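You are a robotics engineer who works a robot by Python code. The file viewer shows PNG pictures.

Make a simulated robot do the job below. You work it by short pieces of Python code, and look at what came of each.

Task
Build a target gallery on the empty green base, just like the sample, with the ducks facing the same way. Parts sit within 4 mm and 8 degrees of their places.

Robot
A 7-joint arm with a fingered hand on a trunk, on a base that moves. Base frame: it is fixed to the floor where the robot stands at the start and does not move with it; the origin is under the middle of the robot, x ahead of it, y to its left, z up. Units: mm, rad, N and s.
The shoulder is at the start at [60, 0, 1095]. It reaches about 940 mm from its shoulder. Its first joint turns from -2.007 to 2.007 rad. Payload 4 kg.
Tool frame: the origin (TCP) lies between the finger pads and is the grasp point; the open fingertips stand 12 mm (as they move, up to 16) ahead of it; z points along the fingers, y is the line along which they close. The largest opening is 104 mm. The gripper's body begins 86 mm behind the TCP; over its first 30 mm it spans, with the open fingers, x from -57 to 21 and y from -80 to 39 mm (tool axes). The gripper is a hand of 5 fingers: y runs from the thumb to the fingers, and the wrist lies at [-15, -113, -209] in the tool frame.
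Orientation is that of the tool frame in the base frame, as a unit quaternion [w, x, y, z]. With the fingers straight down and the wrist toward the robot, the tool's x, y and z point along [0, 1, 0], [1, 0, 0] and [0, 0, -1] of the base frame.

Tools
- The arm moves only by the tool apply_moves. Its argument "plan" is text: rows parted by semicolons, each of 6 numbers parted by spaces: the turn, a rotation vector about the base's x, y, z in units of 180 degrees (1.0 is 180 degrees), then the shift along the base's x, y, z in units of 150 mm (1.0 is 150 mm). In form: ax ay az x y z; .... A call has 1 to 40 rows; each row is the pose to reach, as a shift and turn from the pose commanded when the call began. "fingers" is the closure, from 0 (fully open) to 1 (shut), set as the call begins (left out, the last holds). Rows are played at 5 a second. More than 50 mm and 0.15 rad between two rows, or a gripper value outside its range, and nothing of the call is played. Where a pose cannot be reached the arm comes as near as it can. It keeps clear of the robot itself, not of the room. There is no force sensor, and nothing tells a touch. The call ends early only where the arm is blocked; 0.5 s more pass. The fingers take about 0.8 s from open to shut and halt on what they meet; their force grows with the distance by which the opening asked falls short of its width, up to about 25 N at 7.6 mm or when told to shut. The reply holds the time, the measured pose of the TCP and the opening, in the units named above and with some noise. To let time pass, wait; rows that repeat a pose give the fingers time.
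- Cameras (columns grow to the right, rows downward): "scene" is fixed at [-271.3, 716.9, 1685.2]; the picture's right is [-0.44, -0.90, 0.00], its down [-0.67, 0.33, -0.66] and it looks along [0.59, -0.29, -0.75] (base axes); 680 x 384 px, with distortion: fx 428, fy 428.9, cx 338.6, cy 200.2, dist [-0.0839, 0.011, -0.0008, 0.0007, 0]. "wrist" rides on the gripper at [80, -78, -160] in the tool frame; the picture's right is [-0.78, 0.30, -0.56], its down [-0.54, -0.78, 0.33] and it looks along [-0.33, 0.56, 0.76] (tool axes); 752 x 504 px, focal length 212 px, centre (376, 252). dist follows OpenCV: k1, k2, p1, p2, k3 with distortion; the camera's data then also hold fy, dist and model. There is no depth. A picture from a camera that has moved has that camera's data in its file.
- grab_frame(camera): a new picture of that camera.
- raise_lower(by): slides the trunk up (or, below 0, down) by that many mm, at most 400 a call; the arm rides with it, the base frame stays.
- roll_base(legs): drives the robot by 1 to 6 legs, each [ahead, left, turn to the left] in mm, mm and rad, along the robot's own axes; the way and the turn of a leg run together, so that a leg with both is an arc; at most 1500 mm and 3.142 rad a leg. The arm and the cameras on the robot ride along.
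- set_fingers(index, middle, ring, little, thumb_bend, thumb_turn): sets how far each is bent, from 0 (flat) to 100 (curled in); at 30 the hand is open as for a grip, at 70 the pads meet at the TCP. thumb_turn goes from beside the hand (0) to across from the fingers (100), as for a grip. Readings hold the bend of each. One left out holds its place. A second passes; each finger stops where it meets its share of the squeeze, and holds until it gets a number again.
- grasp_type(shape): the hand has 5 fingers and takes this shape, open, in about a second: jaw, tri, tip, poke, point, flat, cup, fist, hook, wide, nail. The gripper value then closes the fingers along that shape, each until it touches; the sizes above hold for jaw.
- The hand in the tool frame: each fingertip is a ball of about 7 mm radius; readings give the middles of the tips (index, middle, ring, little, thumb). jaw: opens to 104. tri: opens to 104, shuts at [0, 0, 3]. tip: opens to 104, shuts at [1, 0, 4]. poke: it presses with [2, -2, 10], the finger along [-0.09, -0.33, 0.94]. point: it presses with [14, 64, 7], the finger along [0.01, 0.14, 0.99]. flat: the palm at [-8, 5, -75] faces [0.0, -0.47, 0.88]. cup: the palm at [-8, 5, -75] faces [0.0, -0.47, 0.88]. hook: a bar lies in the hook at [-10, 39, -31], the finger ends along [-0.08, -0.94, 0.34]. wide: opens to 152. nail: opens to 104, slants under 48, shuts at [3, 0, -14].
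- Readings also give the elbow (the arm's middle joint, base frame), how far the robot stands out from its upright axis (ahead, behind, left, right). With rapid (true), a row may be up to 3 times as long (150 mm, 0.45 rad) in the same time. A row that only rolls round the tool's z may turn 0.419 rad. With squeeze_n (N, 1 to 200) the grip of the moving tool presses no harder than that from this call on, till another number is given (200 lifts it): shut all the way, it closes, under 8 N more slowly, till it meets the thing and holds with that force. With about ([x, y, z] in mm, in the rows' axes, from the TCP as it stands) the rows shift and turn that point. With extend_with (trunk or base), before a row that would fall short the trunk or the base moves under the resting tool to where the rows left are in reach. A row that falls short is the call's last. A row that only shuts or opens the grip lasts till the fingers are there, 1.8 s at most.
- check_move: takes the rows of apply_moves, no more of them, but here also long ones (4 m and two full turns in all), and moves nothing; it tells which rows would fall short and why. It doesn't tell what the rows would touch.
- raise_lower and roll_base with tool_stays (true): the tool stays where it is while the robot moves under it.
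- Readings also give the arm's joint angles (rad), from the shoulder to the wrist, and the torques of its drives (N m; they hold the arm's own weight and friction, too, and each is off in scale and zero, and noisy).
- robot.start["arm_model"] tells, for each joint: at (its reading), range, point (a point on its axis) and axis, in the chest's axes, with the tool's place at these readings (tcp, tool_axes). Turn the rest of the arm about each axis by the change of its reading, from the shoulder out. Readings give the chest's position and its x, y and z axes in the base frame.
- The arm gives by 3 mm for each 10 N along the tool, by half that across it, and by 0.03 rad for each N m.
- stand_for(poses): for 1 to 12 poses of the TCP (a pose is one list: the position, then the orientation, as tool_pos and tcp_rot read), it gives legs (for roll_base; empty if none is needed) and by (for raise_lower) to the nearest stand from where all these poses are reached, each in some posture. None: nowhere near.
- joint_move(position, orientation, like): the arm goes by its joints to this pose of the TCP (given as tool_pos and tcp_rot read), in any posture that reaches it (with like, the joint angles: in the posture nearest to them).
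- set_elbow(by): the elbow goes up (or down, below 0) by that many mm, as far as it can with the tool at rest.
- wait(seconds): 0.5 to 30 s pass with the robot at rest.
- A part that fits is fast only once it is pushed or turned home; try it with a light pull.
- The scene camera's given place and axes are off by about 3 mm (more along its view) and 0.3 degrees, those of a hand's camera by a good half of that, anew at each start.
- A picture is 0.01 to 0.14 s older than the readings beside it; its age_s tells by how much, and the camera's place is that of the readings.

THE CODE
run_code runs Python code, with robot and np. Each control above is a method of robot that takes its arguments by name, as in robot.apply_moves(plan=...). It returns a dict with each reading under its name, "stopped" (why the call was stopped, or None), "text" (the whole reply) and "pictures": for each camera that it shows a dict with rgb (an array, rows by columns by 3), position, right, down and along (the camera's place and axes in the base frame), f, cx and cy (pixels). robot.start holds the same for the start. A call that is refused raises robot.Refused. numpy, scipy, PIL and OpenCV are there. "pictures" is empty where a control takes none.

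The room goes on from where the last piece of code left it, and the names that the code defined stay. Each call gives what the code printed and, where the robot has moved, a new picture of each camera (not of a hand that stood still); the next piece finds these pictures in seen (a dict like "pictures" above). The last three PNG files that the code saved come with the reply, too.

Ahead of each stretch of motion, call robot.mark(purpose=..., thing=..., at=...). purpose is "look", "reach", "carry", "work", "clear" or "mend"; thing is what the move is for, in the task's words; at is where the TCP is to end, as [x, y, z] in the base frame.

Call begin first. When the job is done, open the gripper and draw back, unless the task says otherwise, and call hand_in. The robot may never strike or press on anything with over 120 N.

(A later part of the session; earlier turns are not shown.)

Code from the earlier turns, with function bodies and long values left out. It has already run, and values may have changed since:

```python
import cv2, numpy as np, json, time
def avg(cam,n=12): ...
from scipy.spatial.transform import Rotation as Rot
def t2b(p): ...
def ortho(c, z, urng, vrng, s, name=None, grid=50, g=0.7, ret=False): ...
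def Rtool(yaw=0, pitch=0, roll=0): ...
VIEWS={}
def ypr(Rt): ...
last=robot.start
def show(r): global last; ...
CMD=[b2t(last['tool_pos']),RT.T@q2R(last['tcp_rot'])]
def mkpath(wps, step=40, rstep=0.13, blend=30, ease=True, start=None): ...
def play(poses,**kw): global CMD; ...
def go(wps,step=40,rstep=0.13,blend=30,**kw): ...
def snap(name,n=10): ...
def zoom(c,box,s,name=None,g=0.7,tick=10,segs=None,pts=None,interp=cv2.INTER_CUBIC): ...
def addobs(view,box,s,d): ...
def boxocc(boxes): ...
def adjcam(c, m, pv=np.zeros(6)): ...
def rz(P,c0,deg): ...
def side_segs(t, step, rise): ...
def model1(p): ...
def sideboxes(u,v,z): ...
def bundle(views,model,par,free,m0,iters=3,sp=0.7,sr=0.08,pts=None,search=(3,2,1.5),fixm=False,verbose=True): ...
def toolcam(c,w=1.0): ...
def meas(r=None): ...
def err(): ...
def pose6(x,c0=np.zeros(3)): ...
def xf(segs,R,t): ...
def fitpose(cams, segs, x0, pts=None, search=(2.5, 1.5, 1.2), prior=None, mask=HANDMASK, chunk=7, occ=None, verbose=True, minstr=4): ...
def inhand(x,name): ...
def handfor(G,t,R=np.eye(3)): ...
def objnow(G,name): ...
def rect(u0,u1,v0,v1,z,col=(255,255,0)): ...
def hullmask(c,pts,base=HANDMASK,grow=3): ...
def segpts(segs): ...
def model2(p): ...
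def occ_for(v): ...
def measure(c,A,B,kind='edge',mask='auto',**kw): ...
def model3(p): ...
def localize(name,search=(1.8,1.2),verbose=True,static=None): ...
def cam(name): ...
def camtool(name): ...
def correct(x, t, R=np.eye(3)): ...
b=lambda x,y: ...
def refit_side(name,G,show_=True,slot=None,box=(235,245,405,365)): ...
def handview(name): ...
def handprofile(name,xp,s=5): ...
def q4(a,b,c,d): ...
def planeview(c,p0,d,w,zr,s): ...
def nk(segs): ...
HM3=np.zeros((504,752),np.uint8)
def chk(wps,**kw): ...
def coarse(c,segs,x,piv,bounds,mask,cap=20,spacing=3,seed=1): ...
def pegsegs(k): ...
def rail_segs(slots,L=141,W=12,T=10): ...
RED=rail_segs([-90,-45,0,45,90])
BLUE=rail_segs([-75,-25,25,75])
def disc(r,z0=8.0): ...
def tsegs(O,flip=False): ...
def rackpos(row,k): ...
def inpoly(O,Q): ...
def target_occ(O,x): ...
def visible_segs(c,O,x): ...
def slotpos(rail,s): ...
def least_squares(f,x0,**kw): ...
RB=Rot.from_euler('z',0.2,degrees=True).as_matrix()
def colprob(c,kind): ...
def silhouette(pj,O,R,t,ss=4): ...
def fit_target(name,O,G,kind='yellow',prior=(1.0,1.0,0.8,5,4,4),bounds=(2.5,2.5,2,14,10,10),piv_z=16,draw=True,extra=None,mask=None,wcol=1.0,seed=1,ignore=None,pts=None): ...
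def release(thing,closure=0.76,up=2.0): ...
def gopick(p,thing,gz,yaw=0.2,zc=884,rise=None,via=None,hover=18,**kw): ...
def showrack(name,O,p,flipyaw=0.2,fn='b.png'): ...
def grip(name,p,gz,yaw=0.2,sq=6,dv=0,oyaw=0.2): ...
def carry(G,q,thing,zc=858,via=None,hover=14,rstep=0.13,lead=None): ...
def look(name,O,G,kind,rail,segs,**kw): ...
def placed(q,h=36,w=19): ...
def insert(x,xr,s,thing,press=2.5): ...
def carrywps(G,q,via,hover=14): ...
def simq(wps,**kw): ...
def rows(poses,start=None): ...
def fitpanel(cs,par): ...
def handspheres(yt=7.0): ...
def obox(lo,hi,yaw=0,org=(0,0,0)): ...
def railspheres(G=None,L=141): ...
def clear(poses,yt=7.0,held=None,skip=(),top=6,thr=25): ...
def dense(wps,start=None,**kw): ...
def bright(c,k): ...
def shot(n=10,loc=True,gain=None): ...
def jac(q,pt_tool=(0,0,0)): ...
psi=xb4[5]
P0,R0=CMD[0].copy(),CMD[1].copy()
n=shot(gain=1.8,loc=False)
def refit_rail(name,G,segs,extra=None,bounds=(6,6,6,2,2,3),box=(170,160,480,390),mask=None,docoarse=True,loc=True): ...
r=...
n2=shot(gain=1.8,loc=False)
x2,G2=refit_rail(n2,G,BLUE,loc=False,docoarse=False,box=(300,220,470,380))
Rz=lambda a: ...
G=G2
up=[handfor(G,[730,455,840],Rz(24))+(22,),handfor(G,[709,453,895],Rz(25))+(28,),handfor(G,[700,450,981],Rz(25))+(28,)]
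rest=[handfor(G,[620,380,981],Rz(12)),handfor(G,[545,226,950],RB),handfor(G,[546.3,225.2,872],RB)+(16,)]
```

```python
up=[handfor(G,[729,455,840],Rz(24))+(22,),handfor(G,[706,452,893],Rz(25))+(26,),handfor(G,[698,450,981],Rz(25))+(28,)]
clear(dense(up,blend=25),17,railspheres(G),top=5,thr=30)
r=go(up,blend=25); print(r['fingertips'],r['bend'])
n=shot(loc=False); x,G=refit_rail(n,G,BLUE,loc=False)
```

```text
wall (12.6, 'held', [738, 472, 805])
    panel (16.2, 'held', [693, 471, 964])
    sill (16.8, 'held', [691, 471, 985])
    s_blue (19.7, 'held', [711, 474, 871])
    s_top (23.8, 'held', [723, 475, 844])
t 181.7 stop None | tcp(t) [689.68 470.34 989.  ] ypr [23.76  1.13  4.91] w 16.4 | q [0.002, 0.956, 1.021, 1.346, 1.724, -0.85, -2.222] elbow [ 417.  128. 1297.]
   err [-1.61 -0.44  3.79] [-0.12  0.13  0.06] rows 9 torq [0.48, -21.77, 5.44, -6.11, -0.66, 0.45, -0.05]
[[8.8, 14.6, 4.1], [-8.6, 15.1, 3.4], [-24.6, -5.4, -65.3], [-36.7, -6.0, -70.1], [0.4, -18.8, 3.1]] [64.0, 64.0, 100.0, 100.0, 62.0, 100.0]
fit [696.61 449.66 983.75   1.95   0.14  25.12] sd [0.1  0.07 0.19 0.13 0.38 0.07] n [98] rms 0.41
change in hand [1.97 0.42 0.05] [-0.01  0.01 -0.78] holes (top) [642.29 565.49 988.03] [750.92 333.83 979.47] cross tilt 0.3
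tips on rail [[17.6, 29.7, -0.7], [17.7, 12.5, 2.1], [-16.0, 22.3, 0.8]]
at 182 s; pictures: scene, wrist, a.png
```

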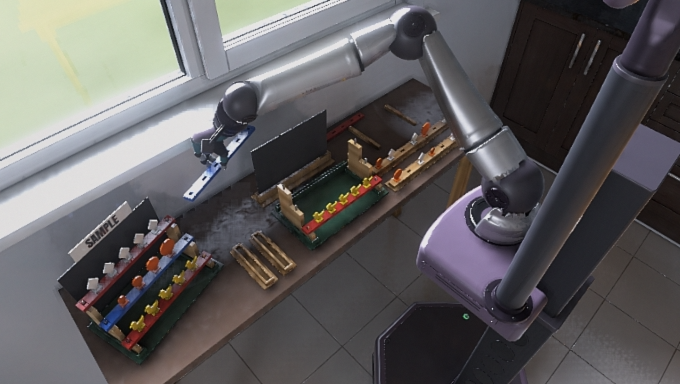

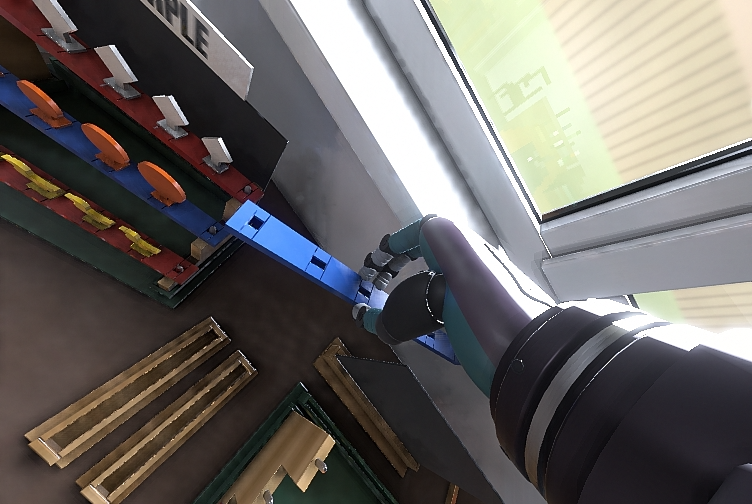

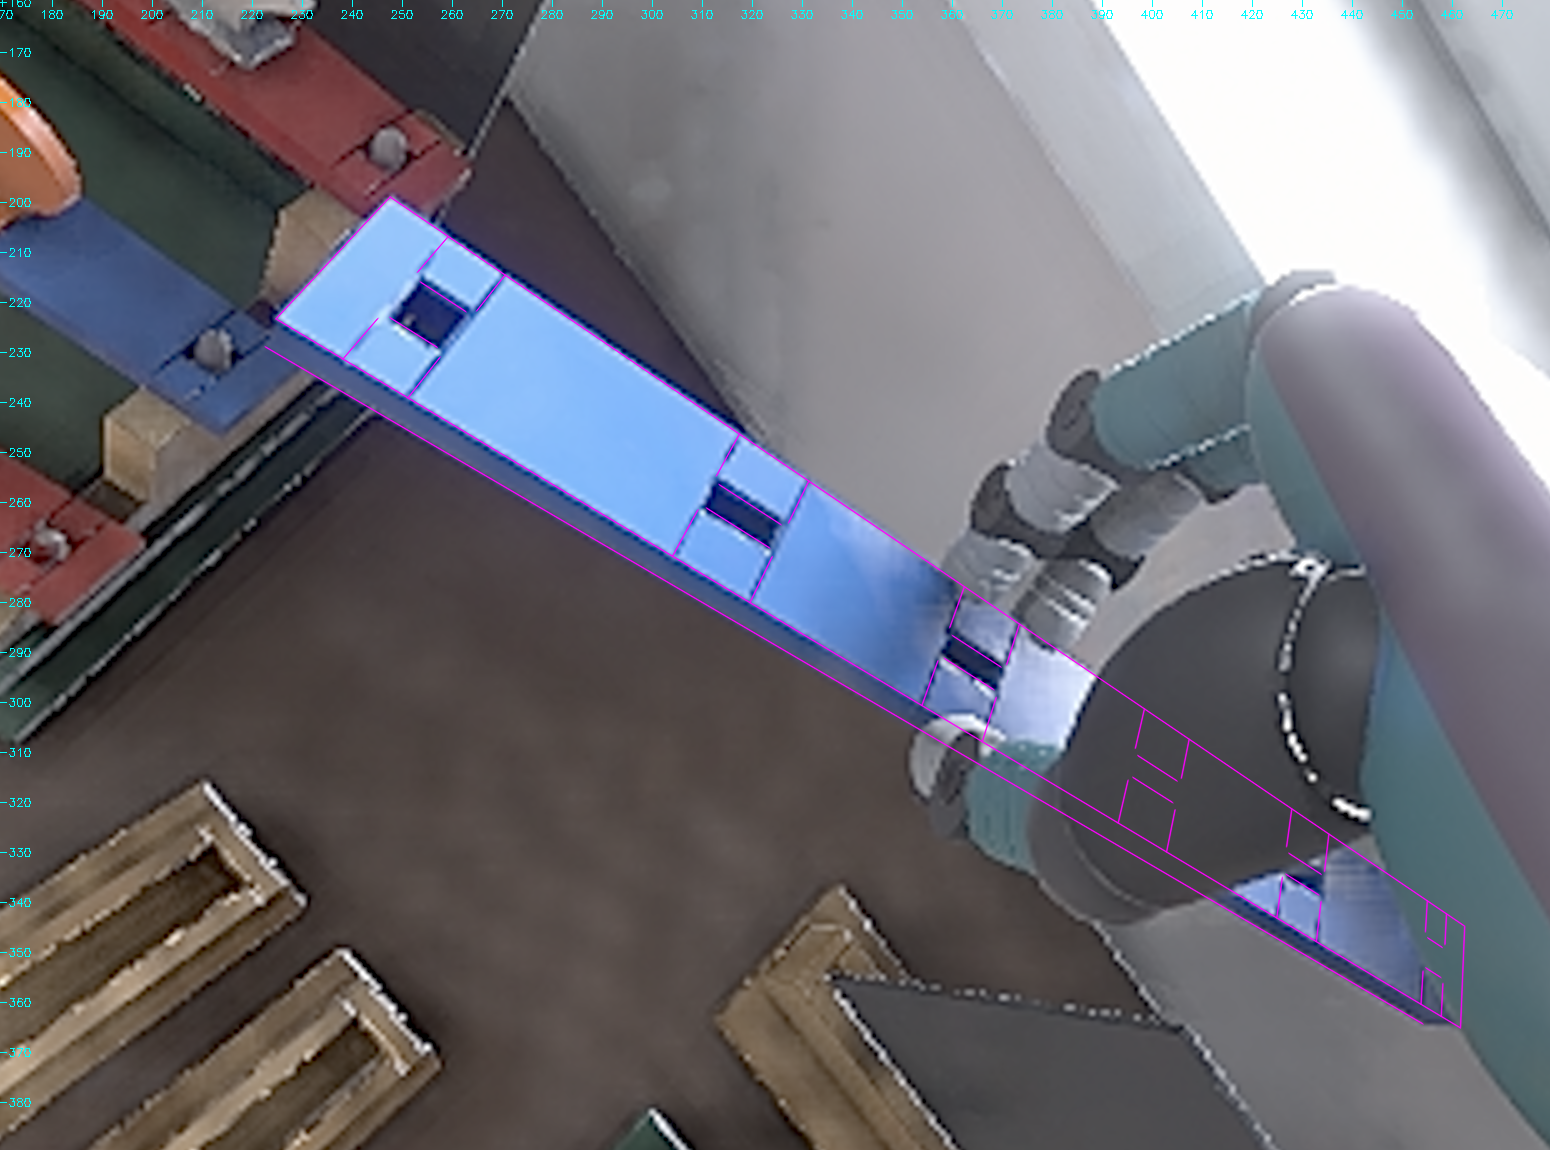

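```python
Rx=lambda a: Rot.from_euler('x',a,degrees=True).as_matrix()
rest=[handfor(G,[615,385,986],Rz(14)@Rx(-2)),handfor(G,[544,228,950],RB@Rx(-2.5)),handfor(G,[547.3,225.2,877],RB@Rx(-2.8))+(20,)]
clear(dense(rest,blend=25),17,railspheres(G),top=6,thr=30)
if chk(rest,blend=25):
    r=go(rest,blend=25); print(r['fingertips'],r['bend'])
    n=shot(loc=False); x,G=refit_rail(n,G,BLUE,extra=pegsegs(1),bounds=(6,6,6,5,2,3))
```

```text
pegL1 (0.8, 'held', [550, 247, 880])
    sideR (7.3, 'held', [550, 247, 880])
    sideL (8.1, 'held', [550, 247, 880])
    pegR1 (12.8, 'held', [550, 247, 880])
    panel (14.1, 'held', [680, 461, 986])
    sideL1 (18.9, 'held', [550, 247, 880])
t 184.7 stop None | tcp(t) [549.47 248.49 880.5 ] ypr [-1.08  0.71  9.68] w 13.2 | q [0.291, 0.71, 0.843, 2.145, 1.279, -0.84, -1.262] elbow [ 344.   65. 1363.]
   err [-0.5   1.3   0.34] [-0.05  0.23 -0.01] rows 12 torq [0.47, -13.51, 2.28, -3.62, -0.6, -0.45, -0.01]
[[7.2, 6.5, 1.3], [-9.1, 7.8, 0.8], [-24.6, -5.4, -65.3], [-36.7, -6.0, -70.1], [0.7, -4.5, -0.3]] [71.0, 71.0, 100.0, 100.0, 79.0, 100.0]
loc w63 [0.08 0.24 0.16] [0.02 0.06 0.02] 106
fit [546.44 227.42 876.5   -5.43   7.47  -4.32] sd [0.15 0.12 0.25 0.19 0.76 0.11] n [52] rms 0.96
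change in hand [-2.65  7.07 -4.7 ] [-0.43  0.77 -0.83] holes (top) [555.25 354.48 863.8 ] [537.64 100.35 889.19] cross tilt -7.2
tips on rail [[7.2, 28.3, 5.3], [9.0, 12.2, 7.2], [-3.7, 21.4, 5.8]]
at 185 s; pictures: scene, wrist, a.png
```

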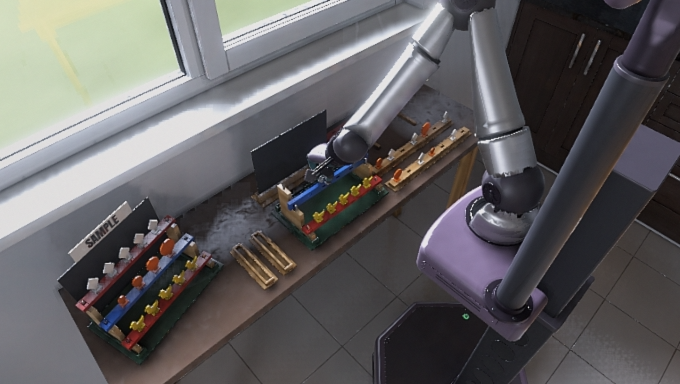

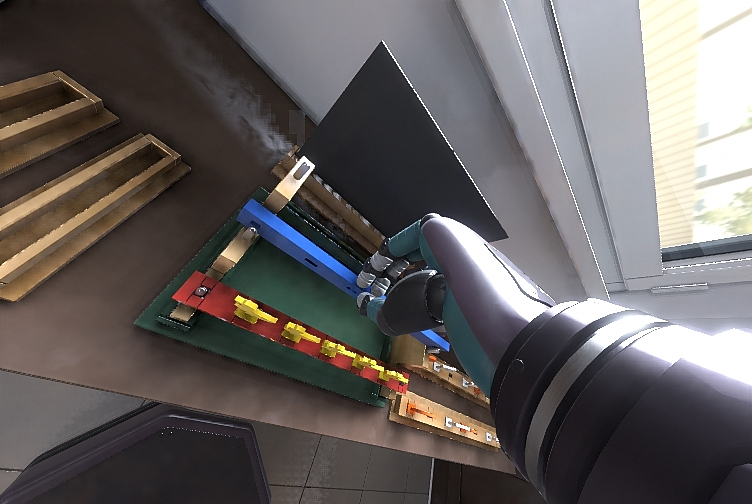

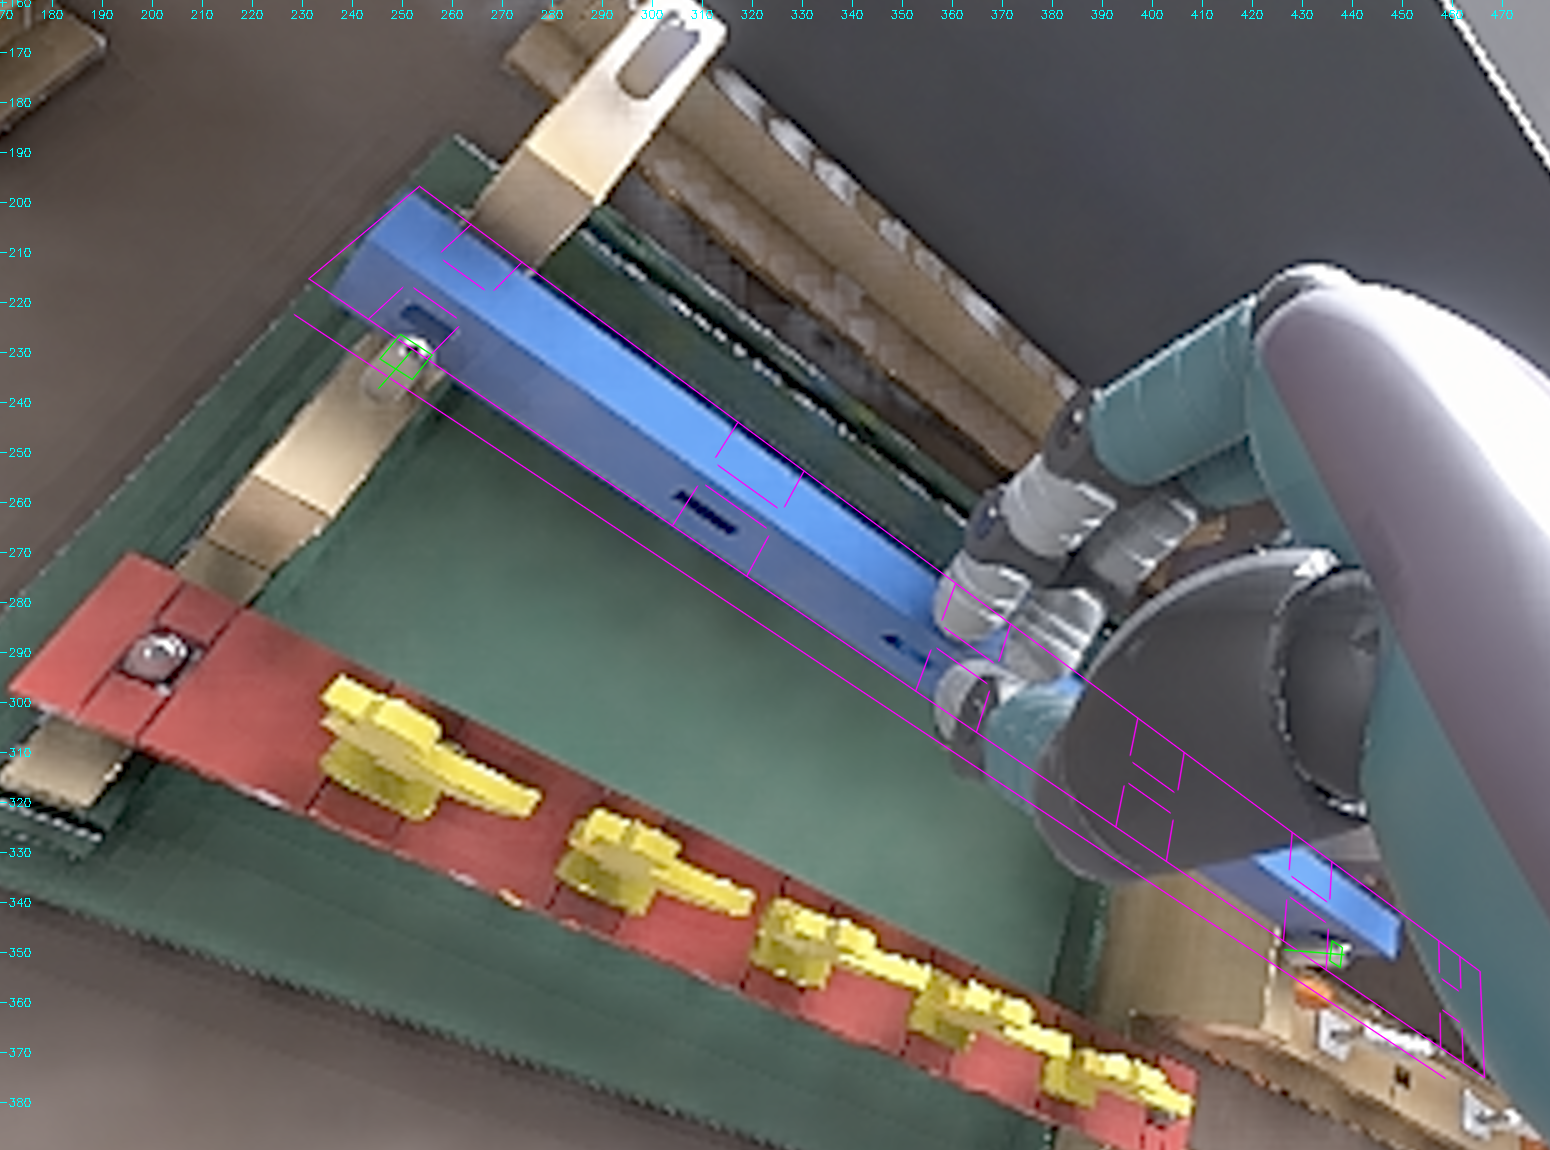

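```python
c=cam(n)
cb=dict(c); cb['f32']=np.clip((c['f32']-20)*1.9,0,255)
zoom(cb,(225,185,385,315),9,'b.png',g=0.8)
zoom(cb,(400,315,470,375),16,'c.png',g=0.8,tick=5)
# rail on edge: object axes as before (x across, z normal of top), top face toward the robot
EDGE=[([12,-141,0],[12,141,0]),([12,-141,-10],[12,141,-10]),([-12,-141,0],[-12,141,0]),([12,141,0],[12,141,-10]),([12,141,0],[-12,141,0]),([12,-141,0],[12,-141,-10]),([12,-141,0],[-12,-141,0])]
EDGE=[(np.array(a,float),np.array(b,float)) for a,b in EDGE]
pts=[(0,[12,141,-10],(252.5,198)),(0,[12,141,0],(243.5,207.5)),(0,[-12,141,0],(236,217)),(0,[12,-141,0],(449,351)),(0,[12,-141,-10],(449.5,343.5)),(0,[0,128,0],(254.5,223.5)),(0,[0,75,0],(310,262))]
x0=np.r_[543,226,862,0,-90,0]
xe=fitpose([c],EDGE,x0,pts=pts,search=(1.5,1.0),mask=HM3,minstr=2.5)
Re,te=pose6(xe); print(Re); print('corners',np.round([Re@np.array(p_)+te for p_ in [(12,141,0),(-12,141,0),(-12,141,-10),(12,-141,0),(-12,-141,0),(-12,-141,-10)]],1))
Ge=inhand(xe,n); print('tips on rail',[(Ge[0].T@(np.array(p)-Ge[1])).round(1).tolist() for p in np.array(last['fingertips'])[[0,1,4]]])
zoom(c,(170,160,480,390),5,'a.png',segs=nk(xf(EDGE+BLUE[5:],Re,te))+pegsegs(1),g=0.6)
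```

```text
fit [552.08 225.7  853.36  -0.36 -90.08  -0.62] sd [0.27 0.11 0.53 0.29 0.3  0.1 ] n [77] rms 0.69
[[-0.    0.01 -1.  ]
 [-0.    1.    0.01]
 [ 1.    0.   -0.  ]]
corners [[553.6 366.7 865.8]
 [553.6 366.7 841.8]
 [563.6 366.6 841.8]
 [550.5  84.7 865. ]
 [550.6  84.7 841. ]
 [560.6  84.6 841. ]]
tips on rail [[24.6, 29.8, -3.8], [27.9, 13.8, -5.0], [27.2, 23.8, 7.2]]
at 185 s; pictures: b.png, c.png, a.png
```

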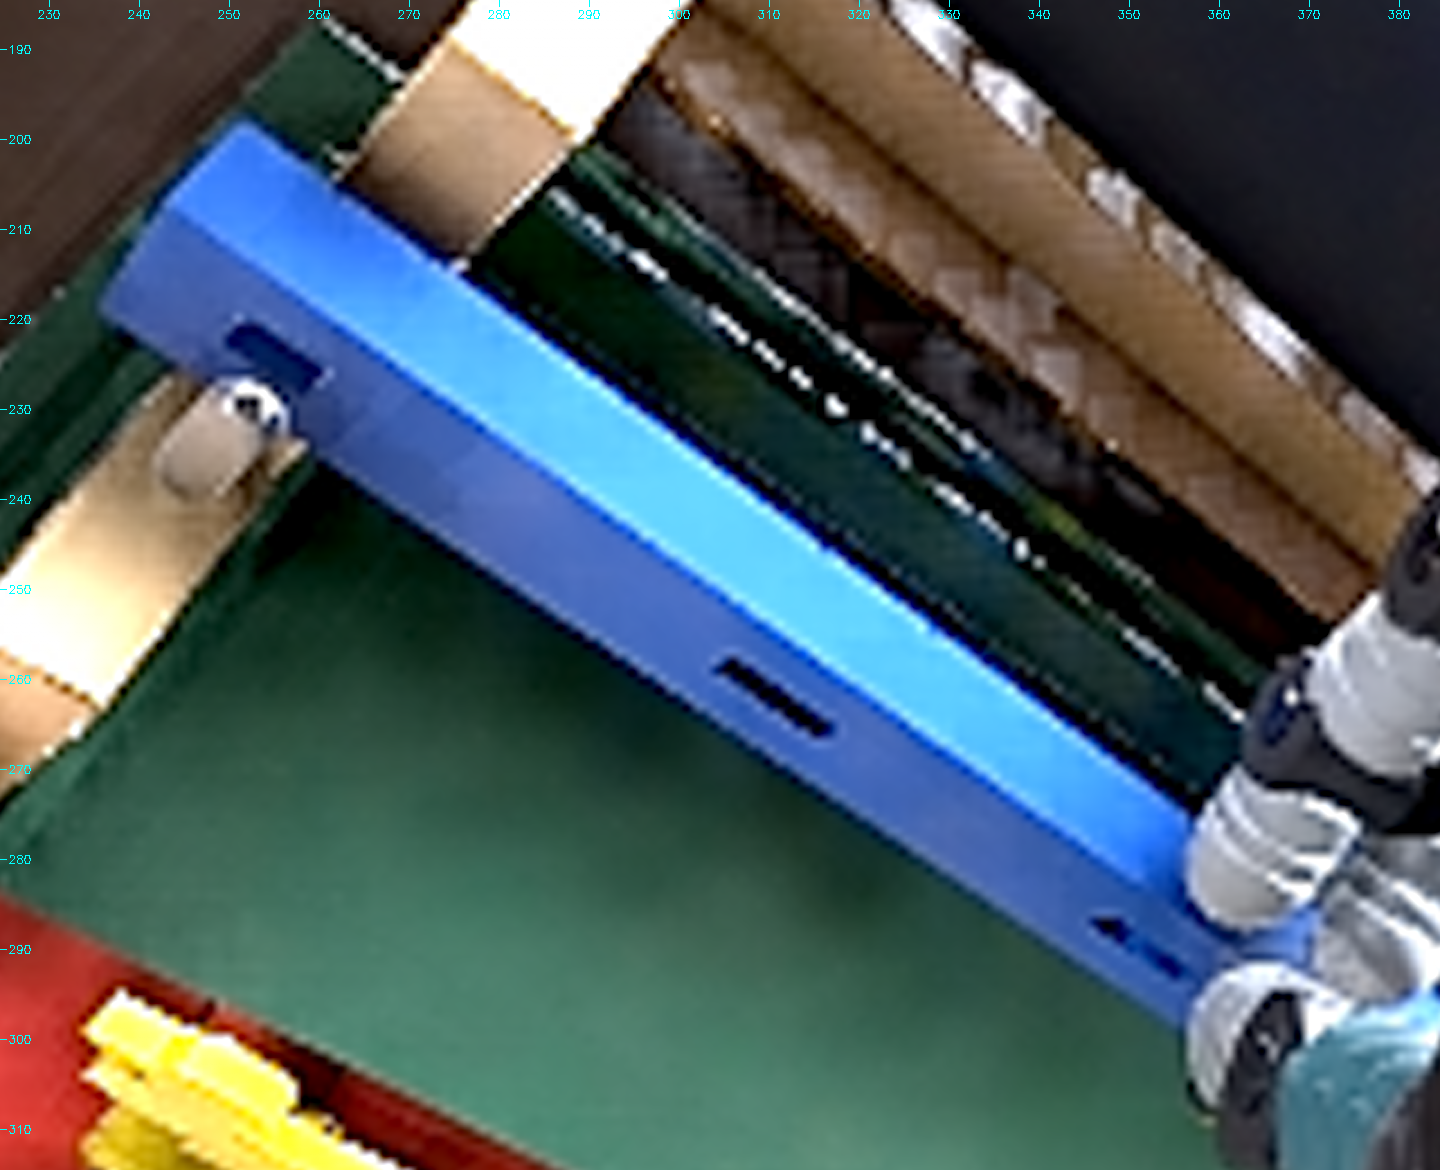

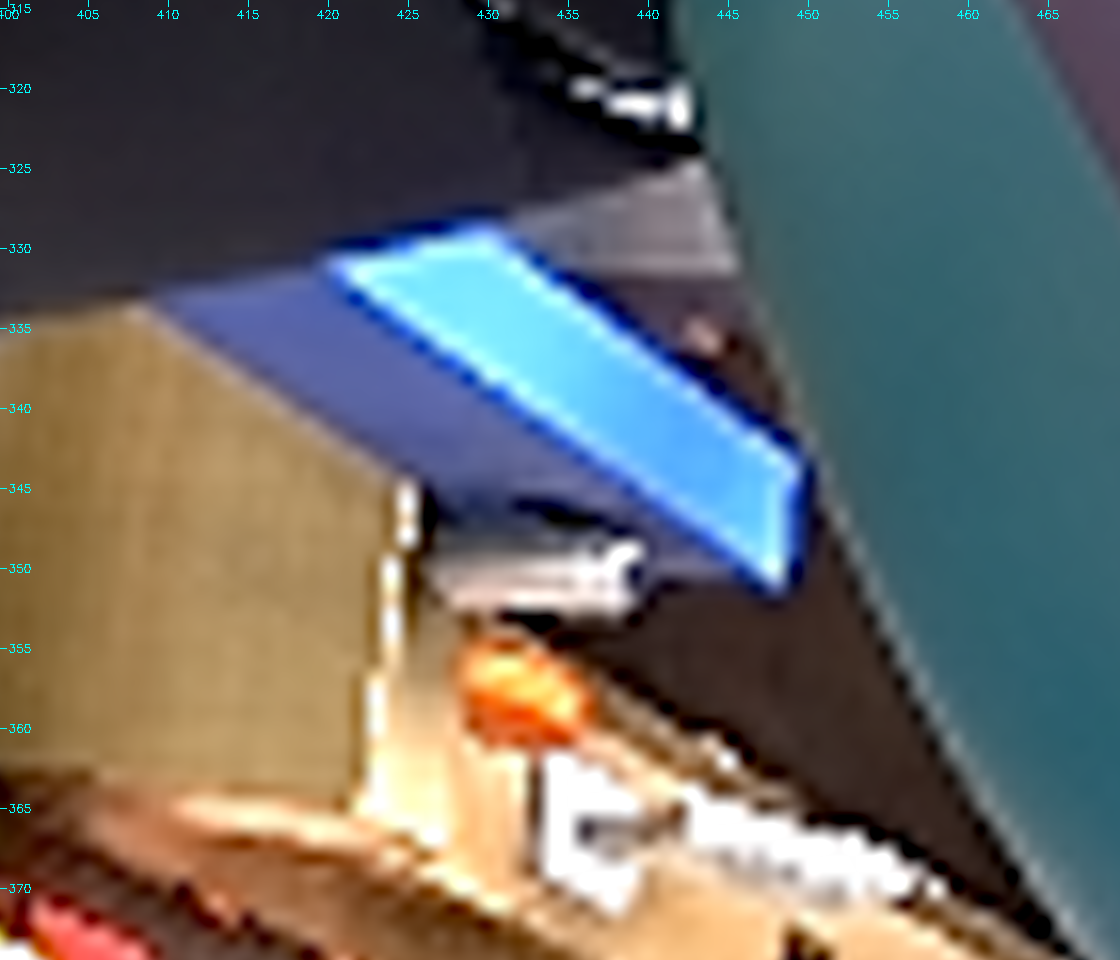

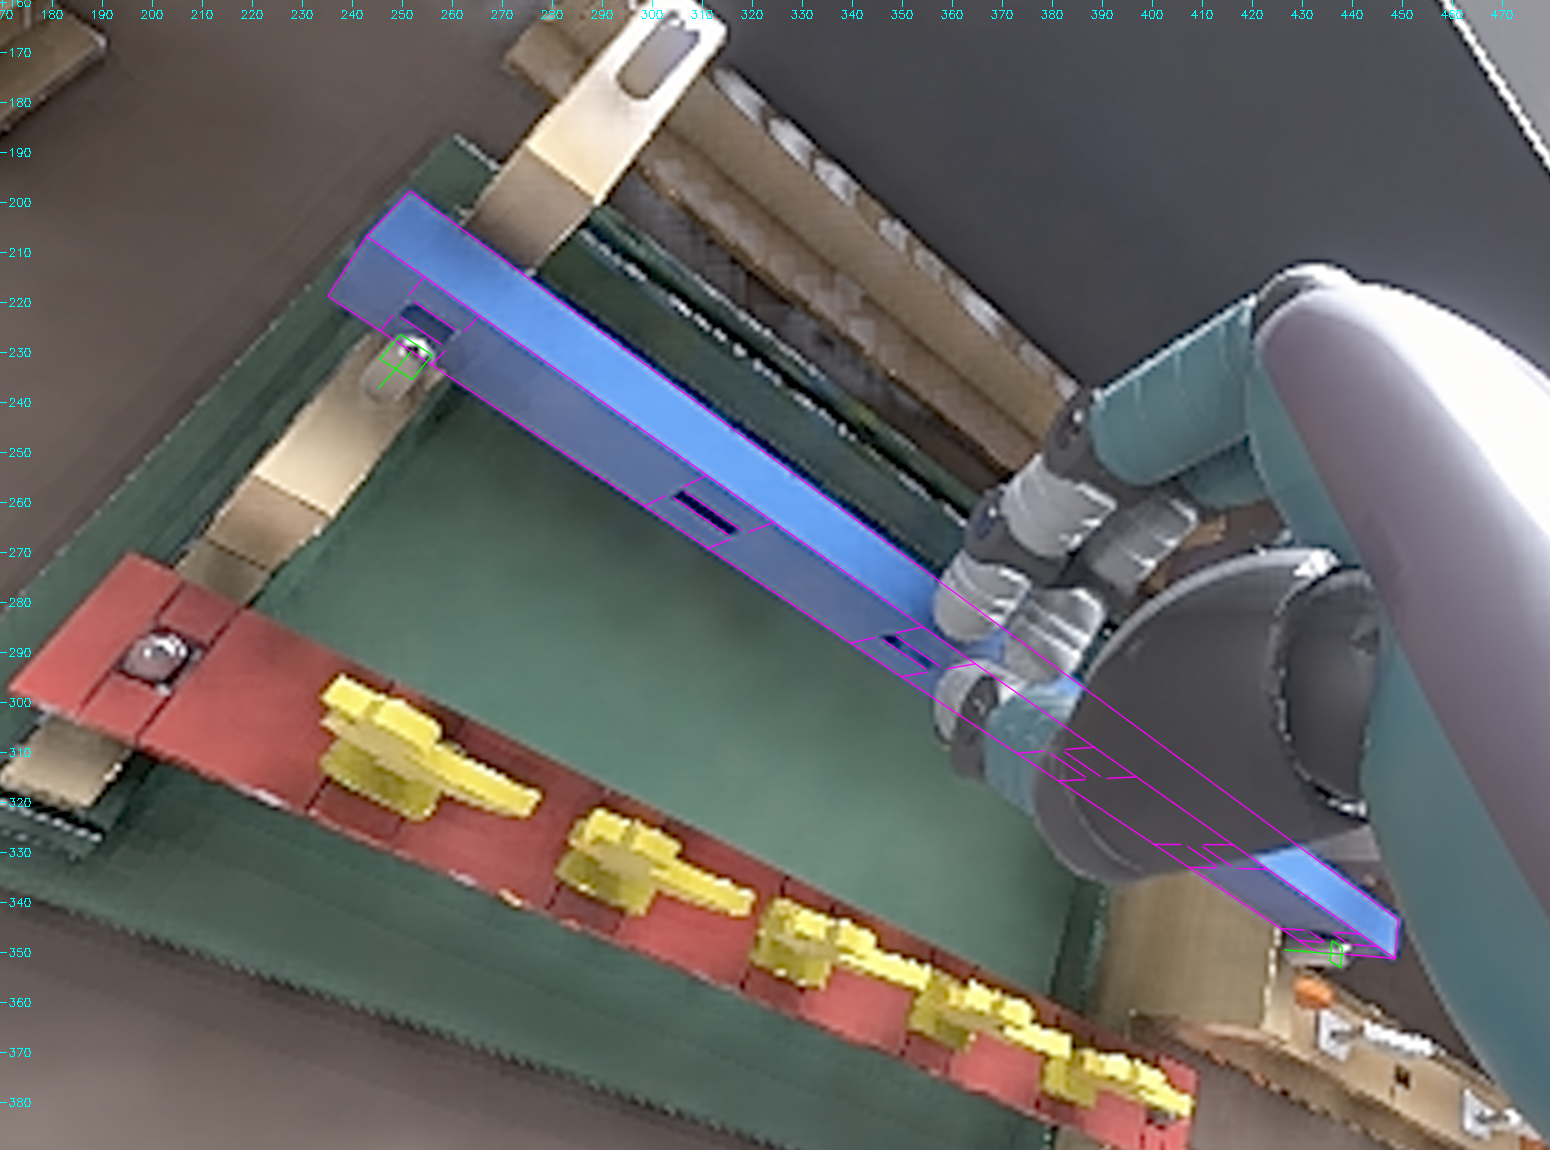

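```python
sc=avg('scene')
ortho(sc,760,(420,840),(-460,120),2.4,'a.png',grid=50)
ortho(cam('w44'),760,(420,840),(-460,120),2.4,'b.png',grid=50)
for k in ['w21','w22']:
    pass
x1=fitpose([cam('w22')],RED,[503,225,826,0,0,0],search=(3,2,1.2,1),prior=[4,4,4,3,3,3],mask=HM3,minstr=2.5); print(inhand(x1,'w22')[1], camtool('w22')[0])
zoom(cam('w22'),(170,160,480,390),4,'c.png',segs=nk(xf(RED,*pose6(x1))))
```

```text
fit [500.98 227.56 827.06   0.12  -1.35  -1.26] sd [0.09 0.08 0.17 0.12 0.35 0.06] n [121] rms 0.53
[-2.53 -2.39  4.37] [503.29 230.1  831.47]
at 185 s; pictures: a.png, b.png, c.png
```

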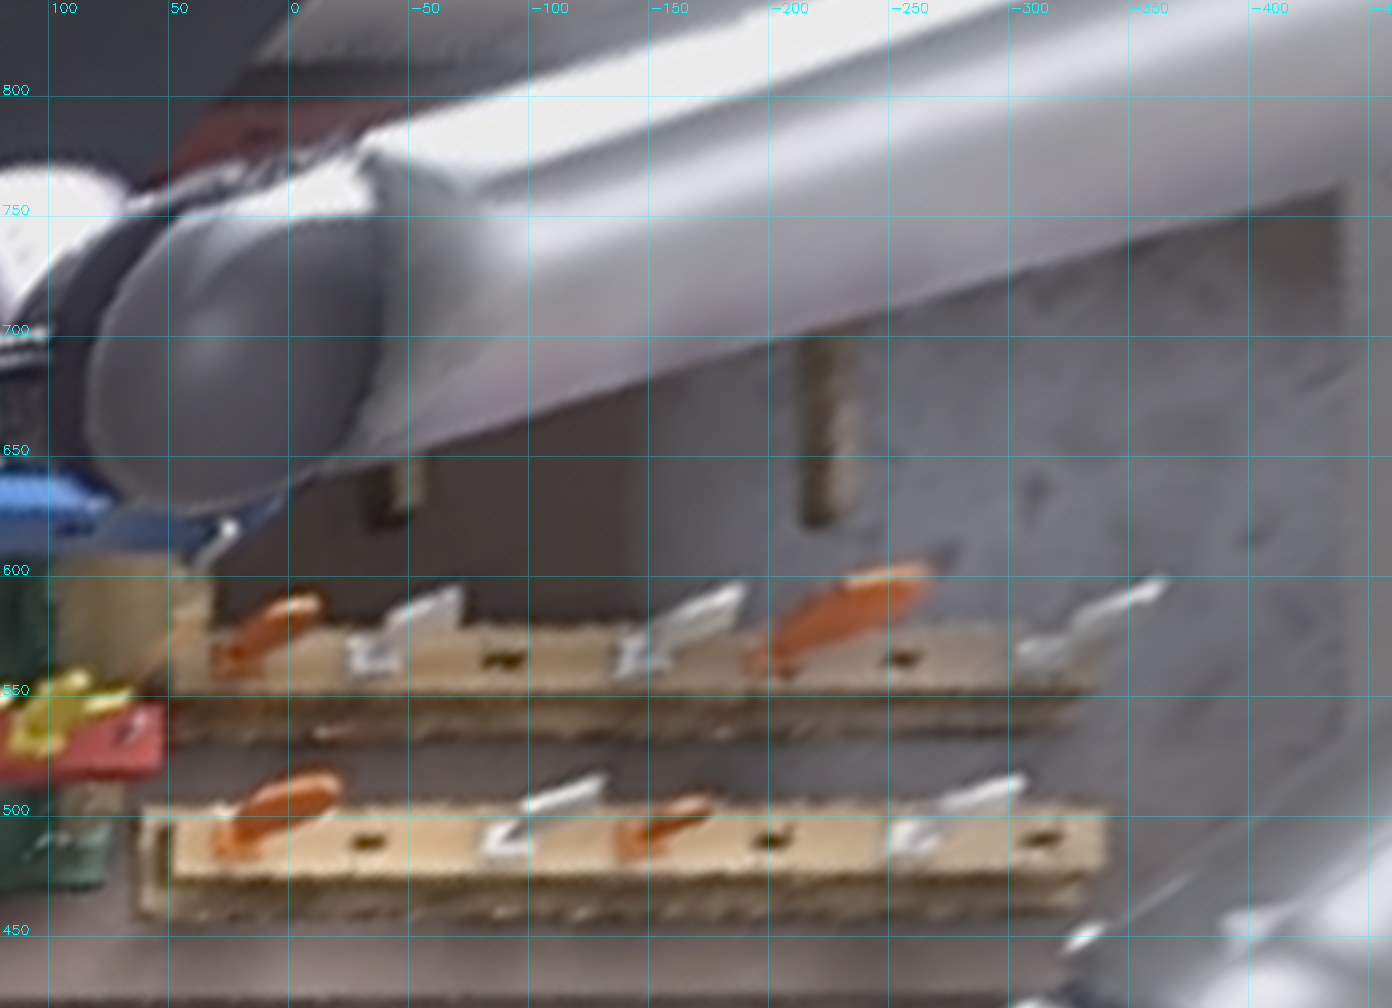

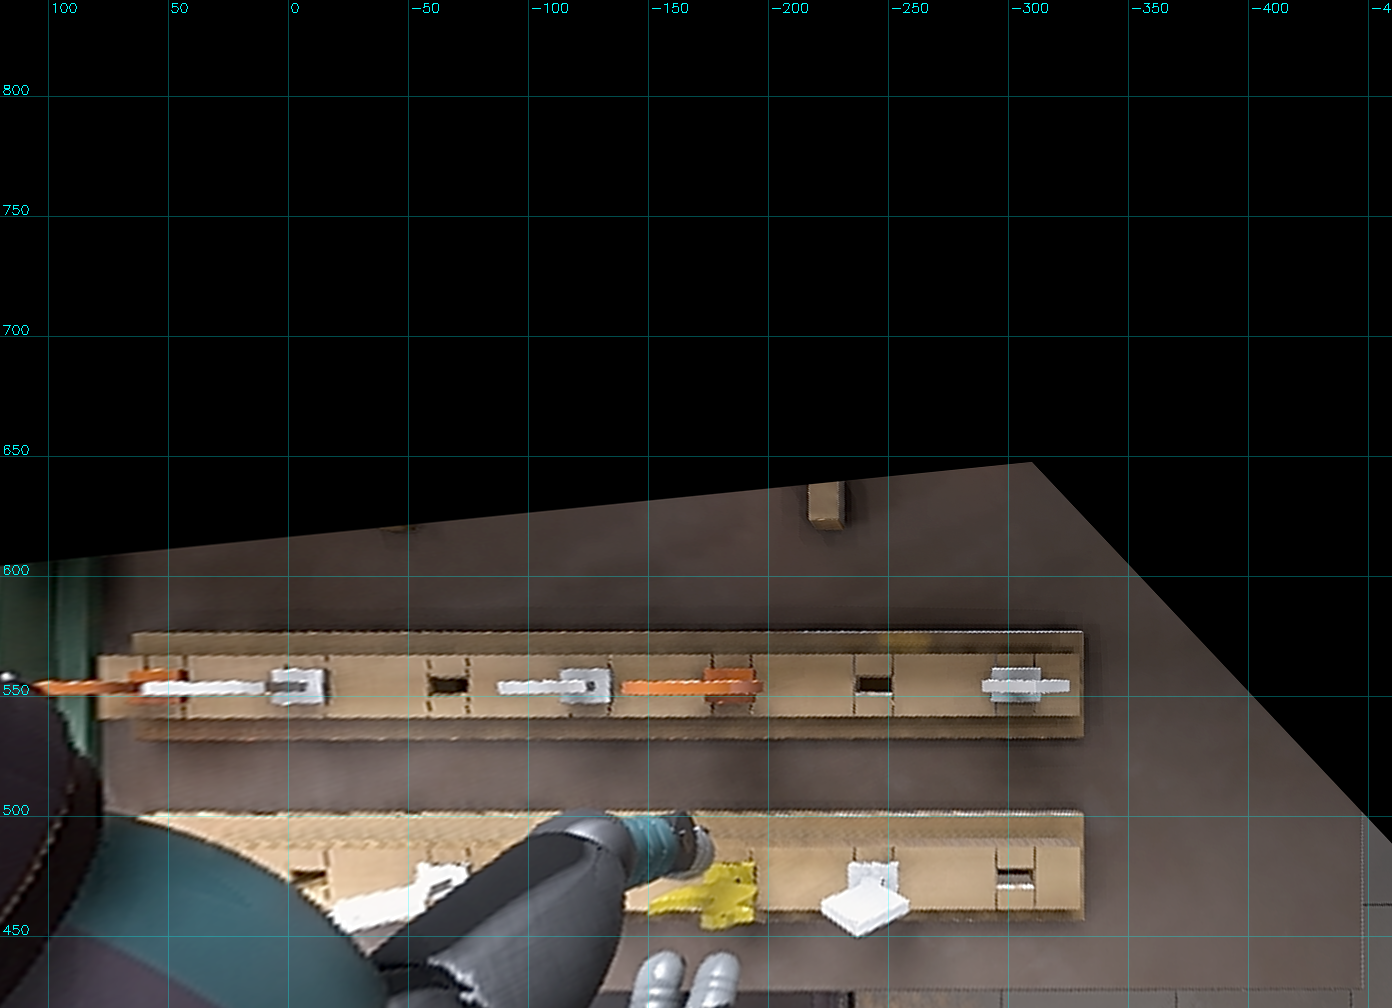

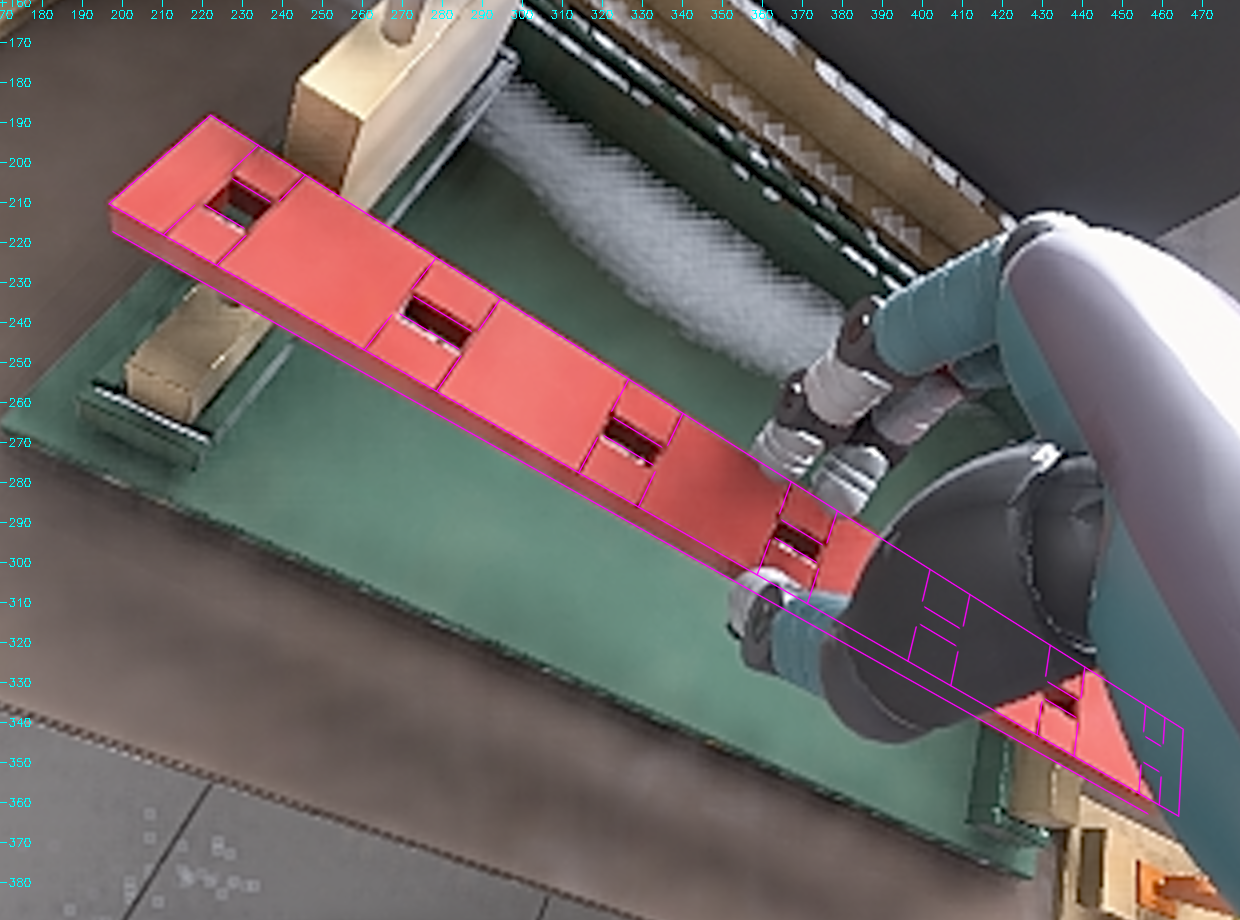

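```python
zoom(cam('w36'),(150,20,470,260),4.5,'a.png',tick=20)
zoom(cam('w26'),(150,40,470,280),4.5,'b.png',tick=20)
zoom(cam('w44'),(180,450,250,504),14,'c.png',tick=5,g=0.5)
```

```text
at 185 s; pictures: a.png, b.png, c.png
```

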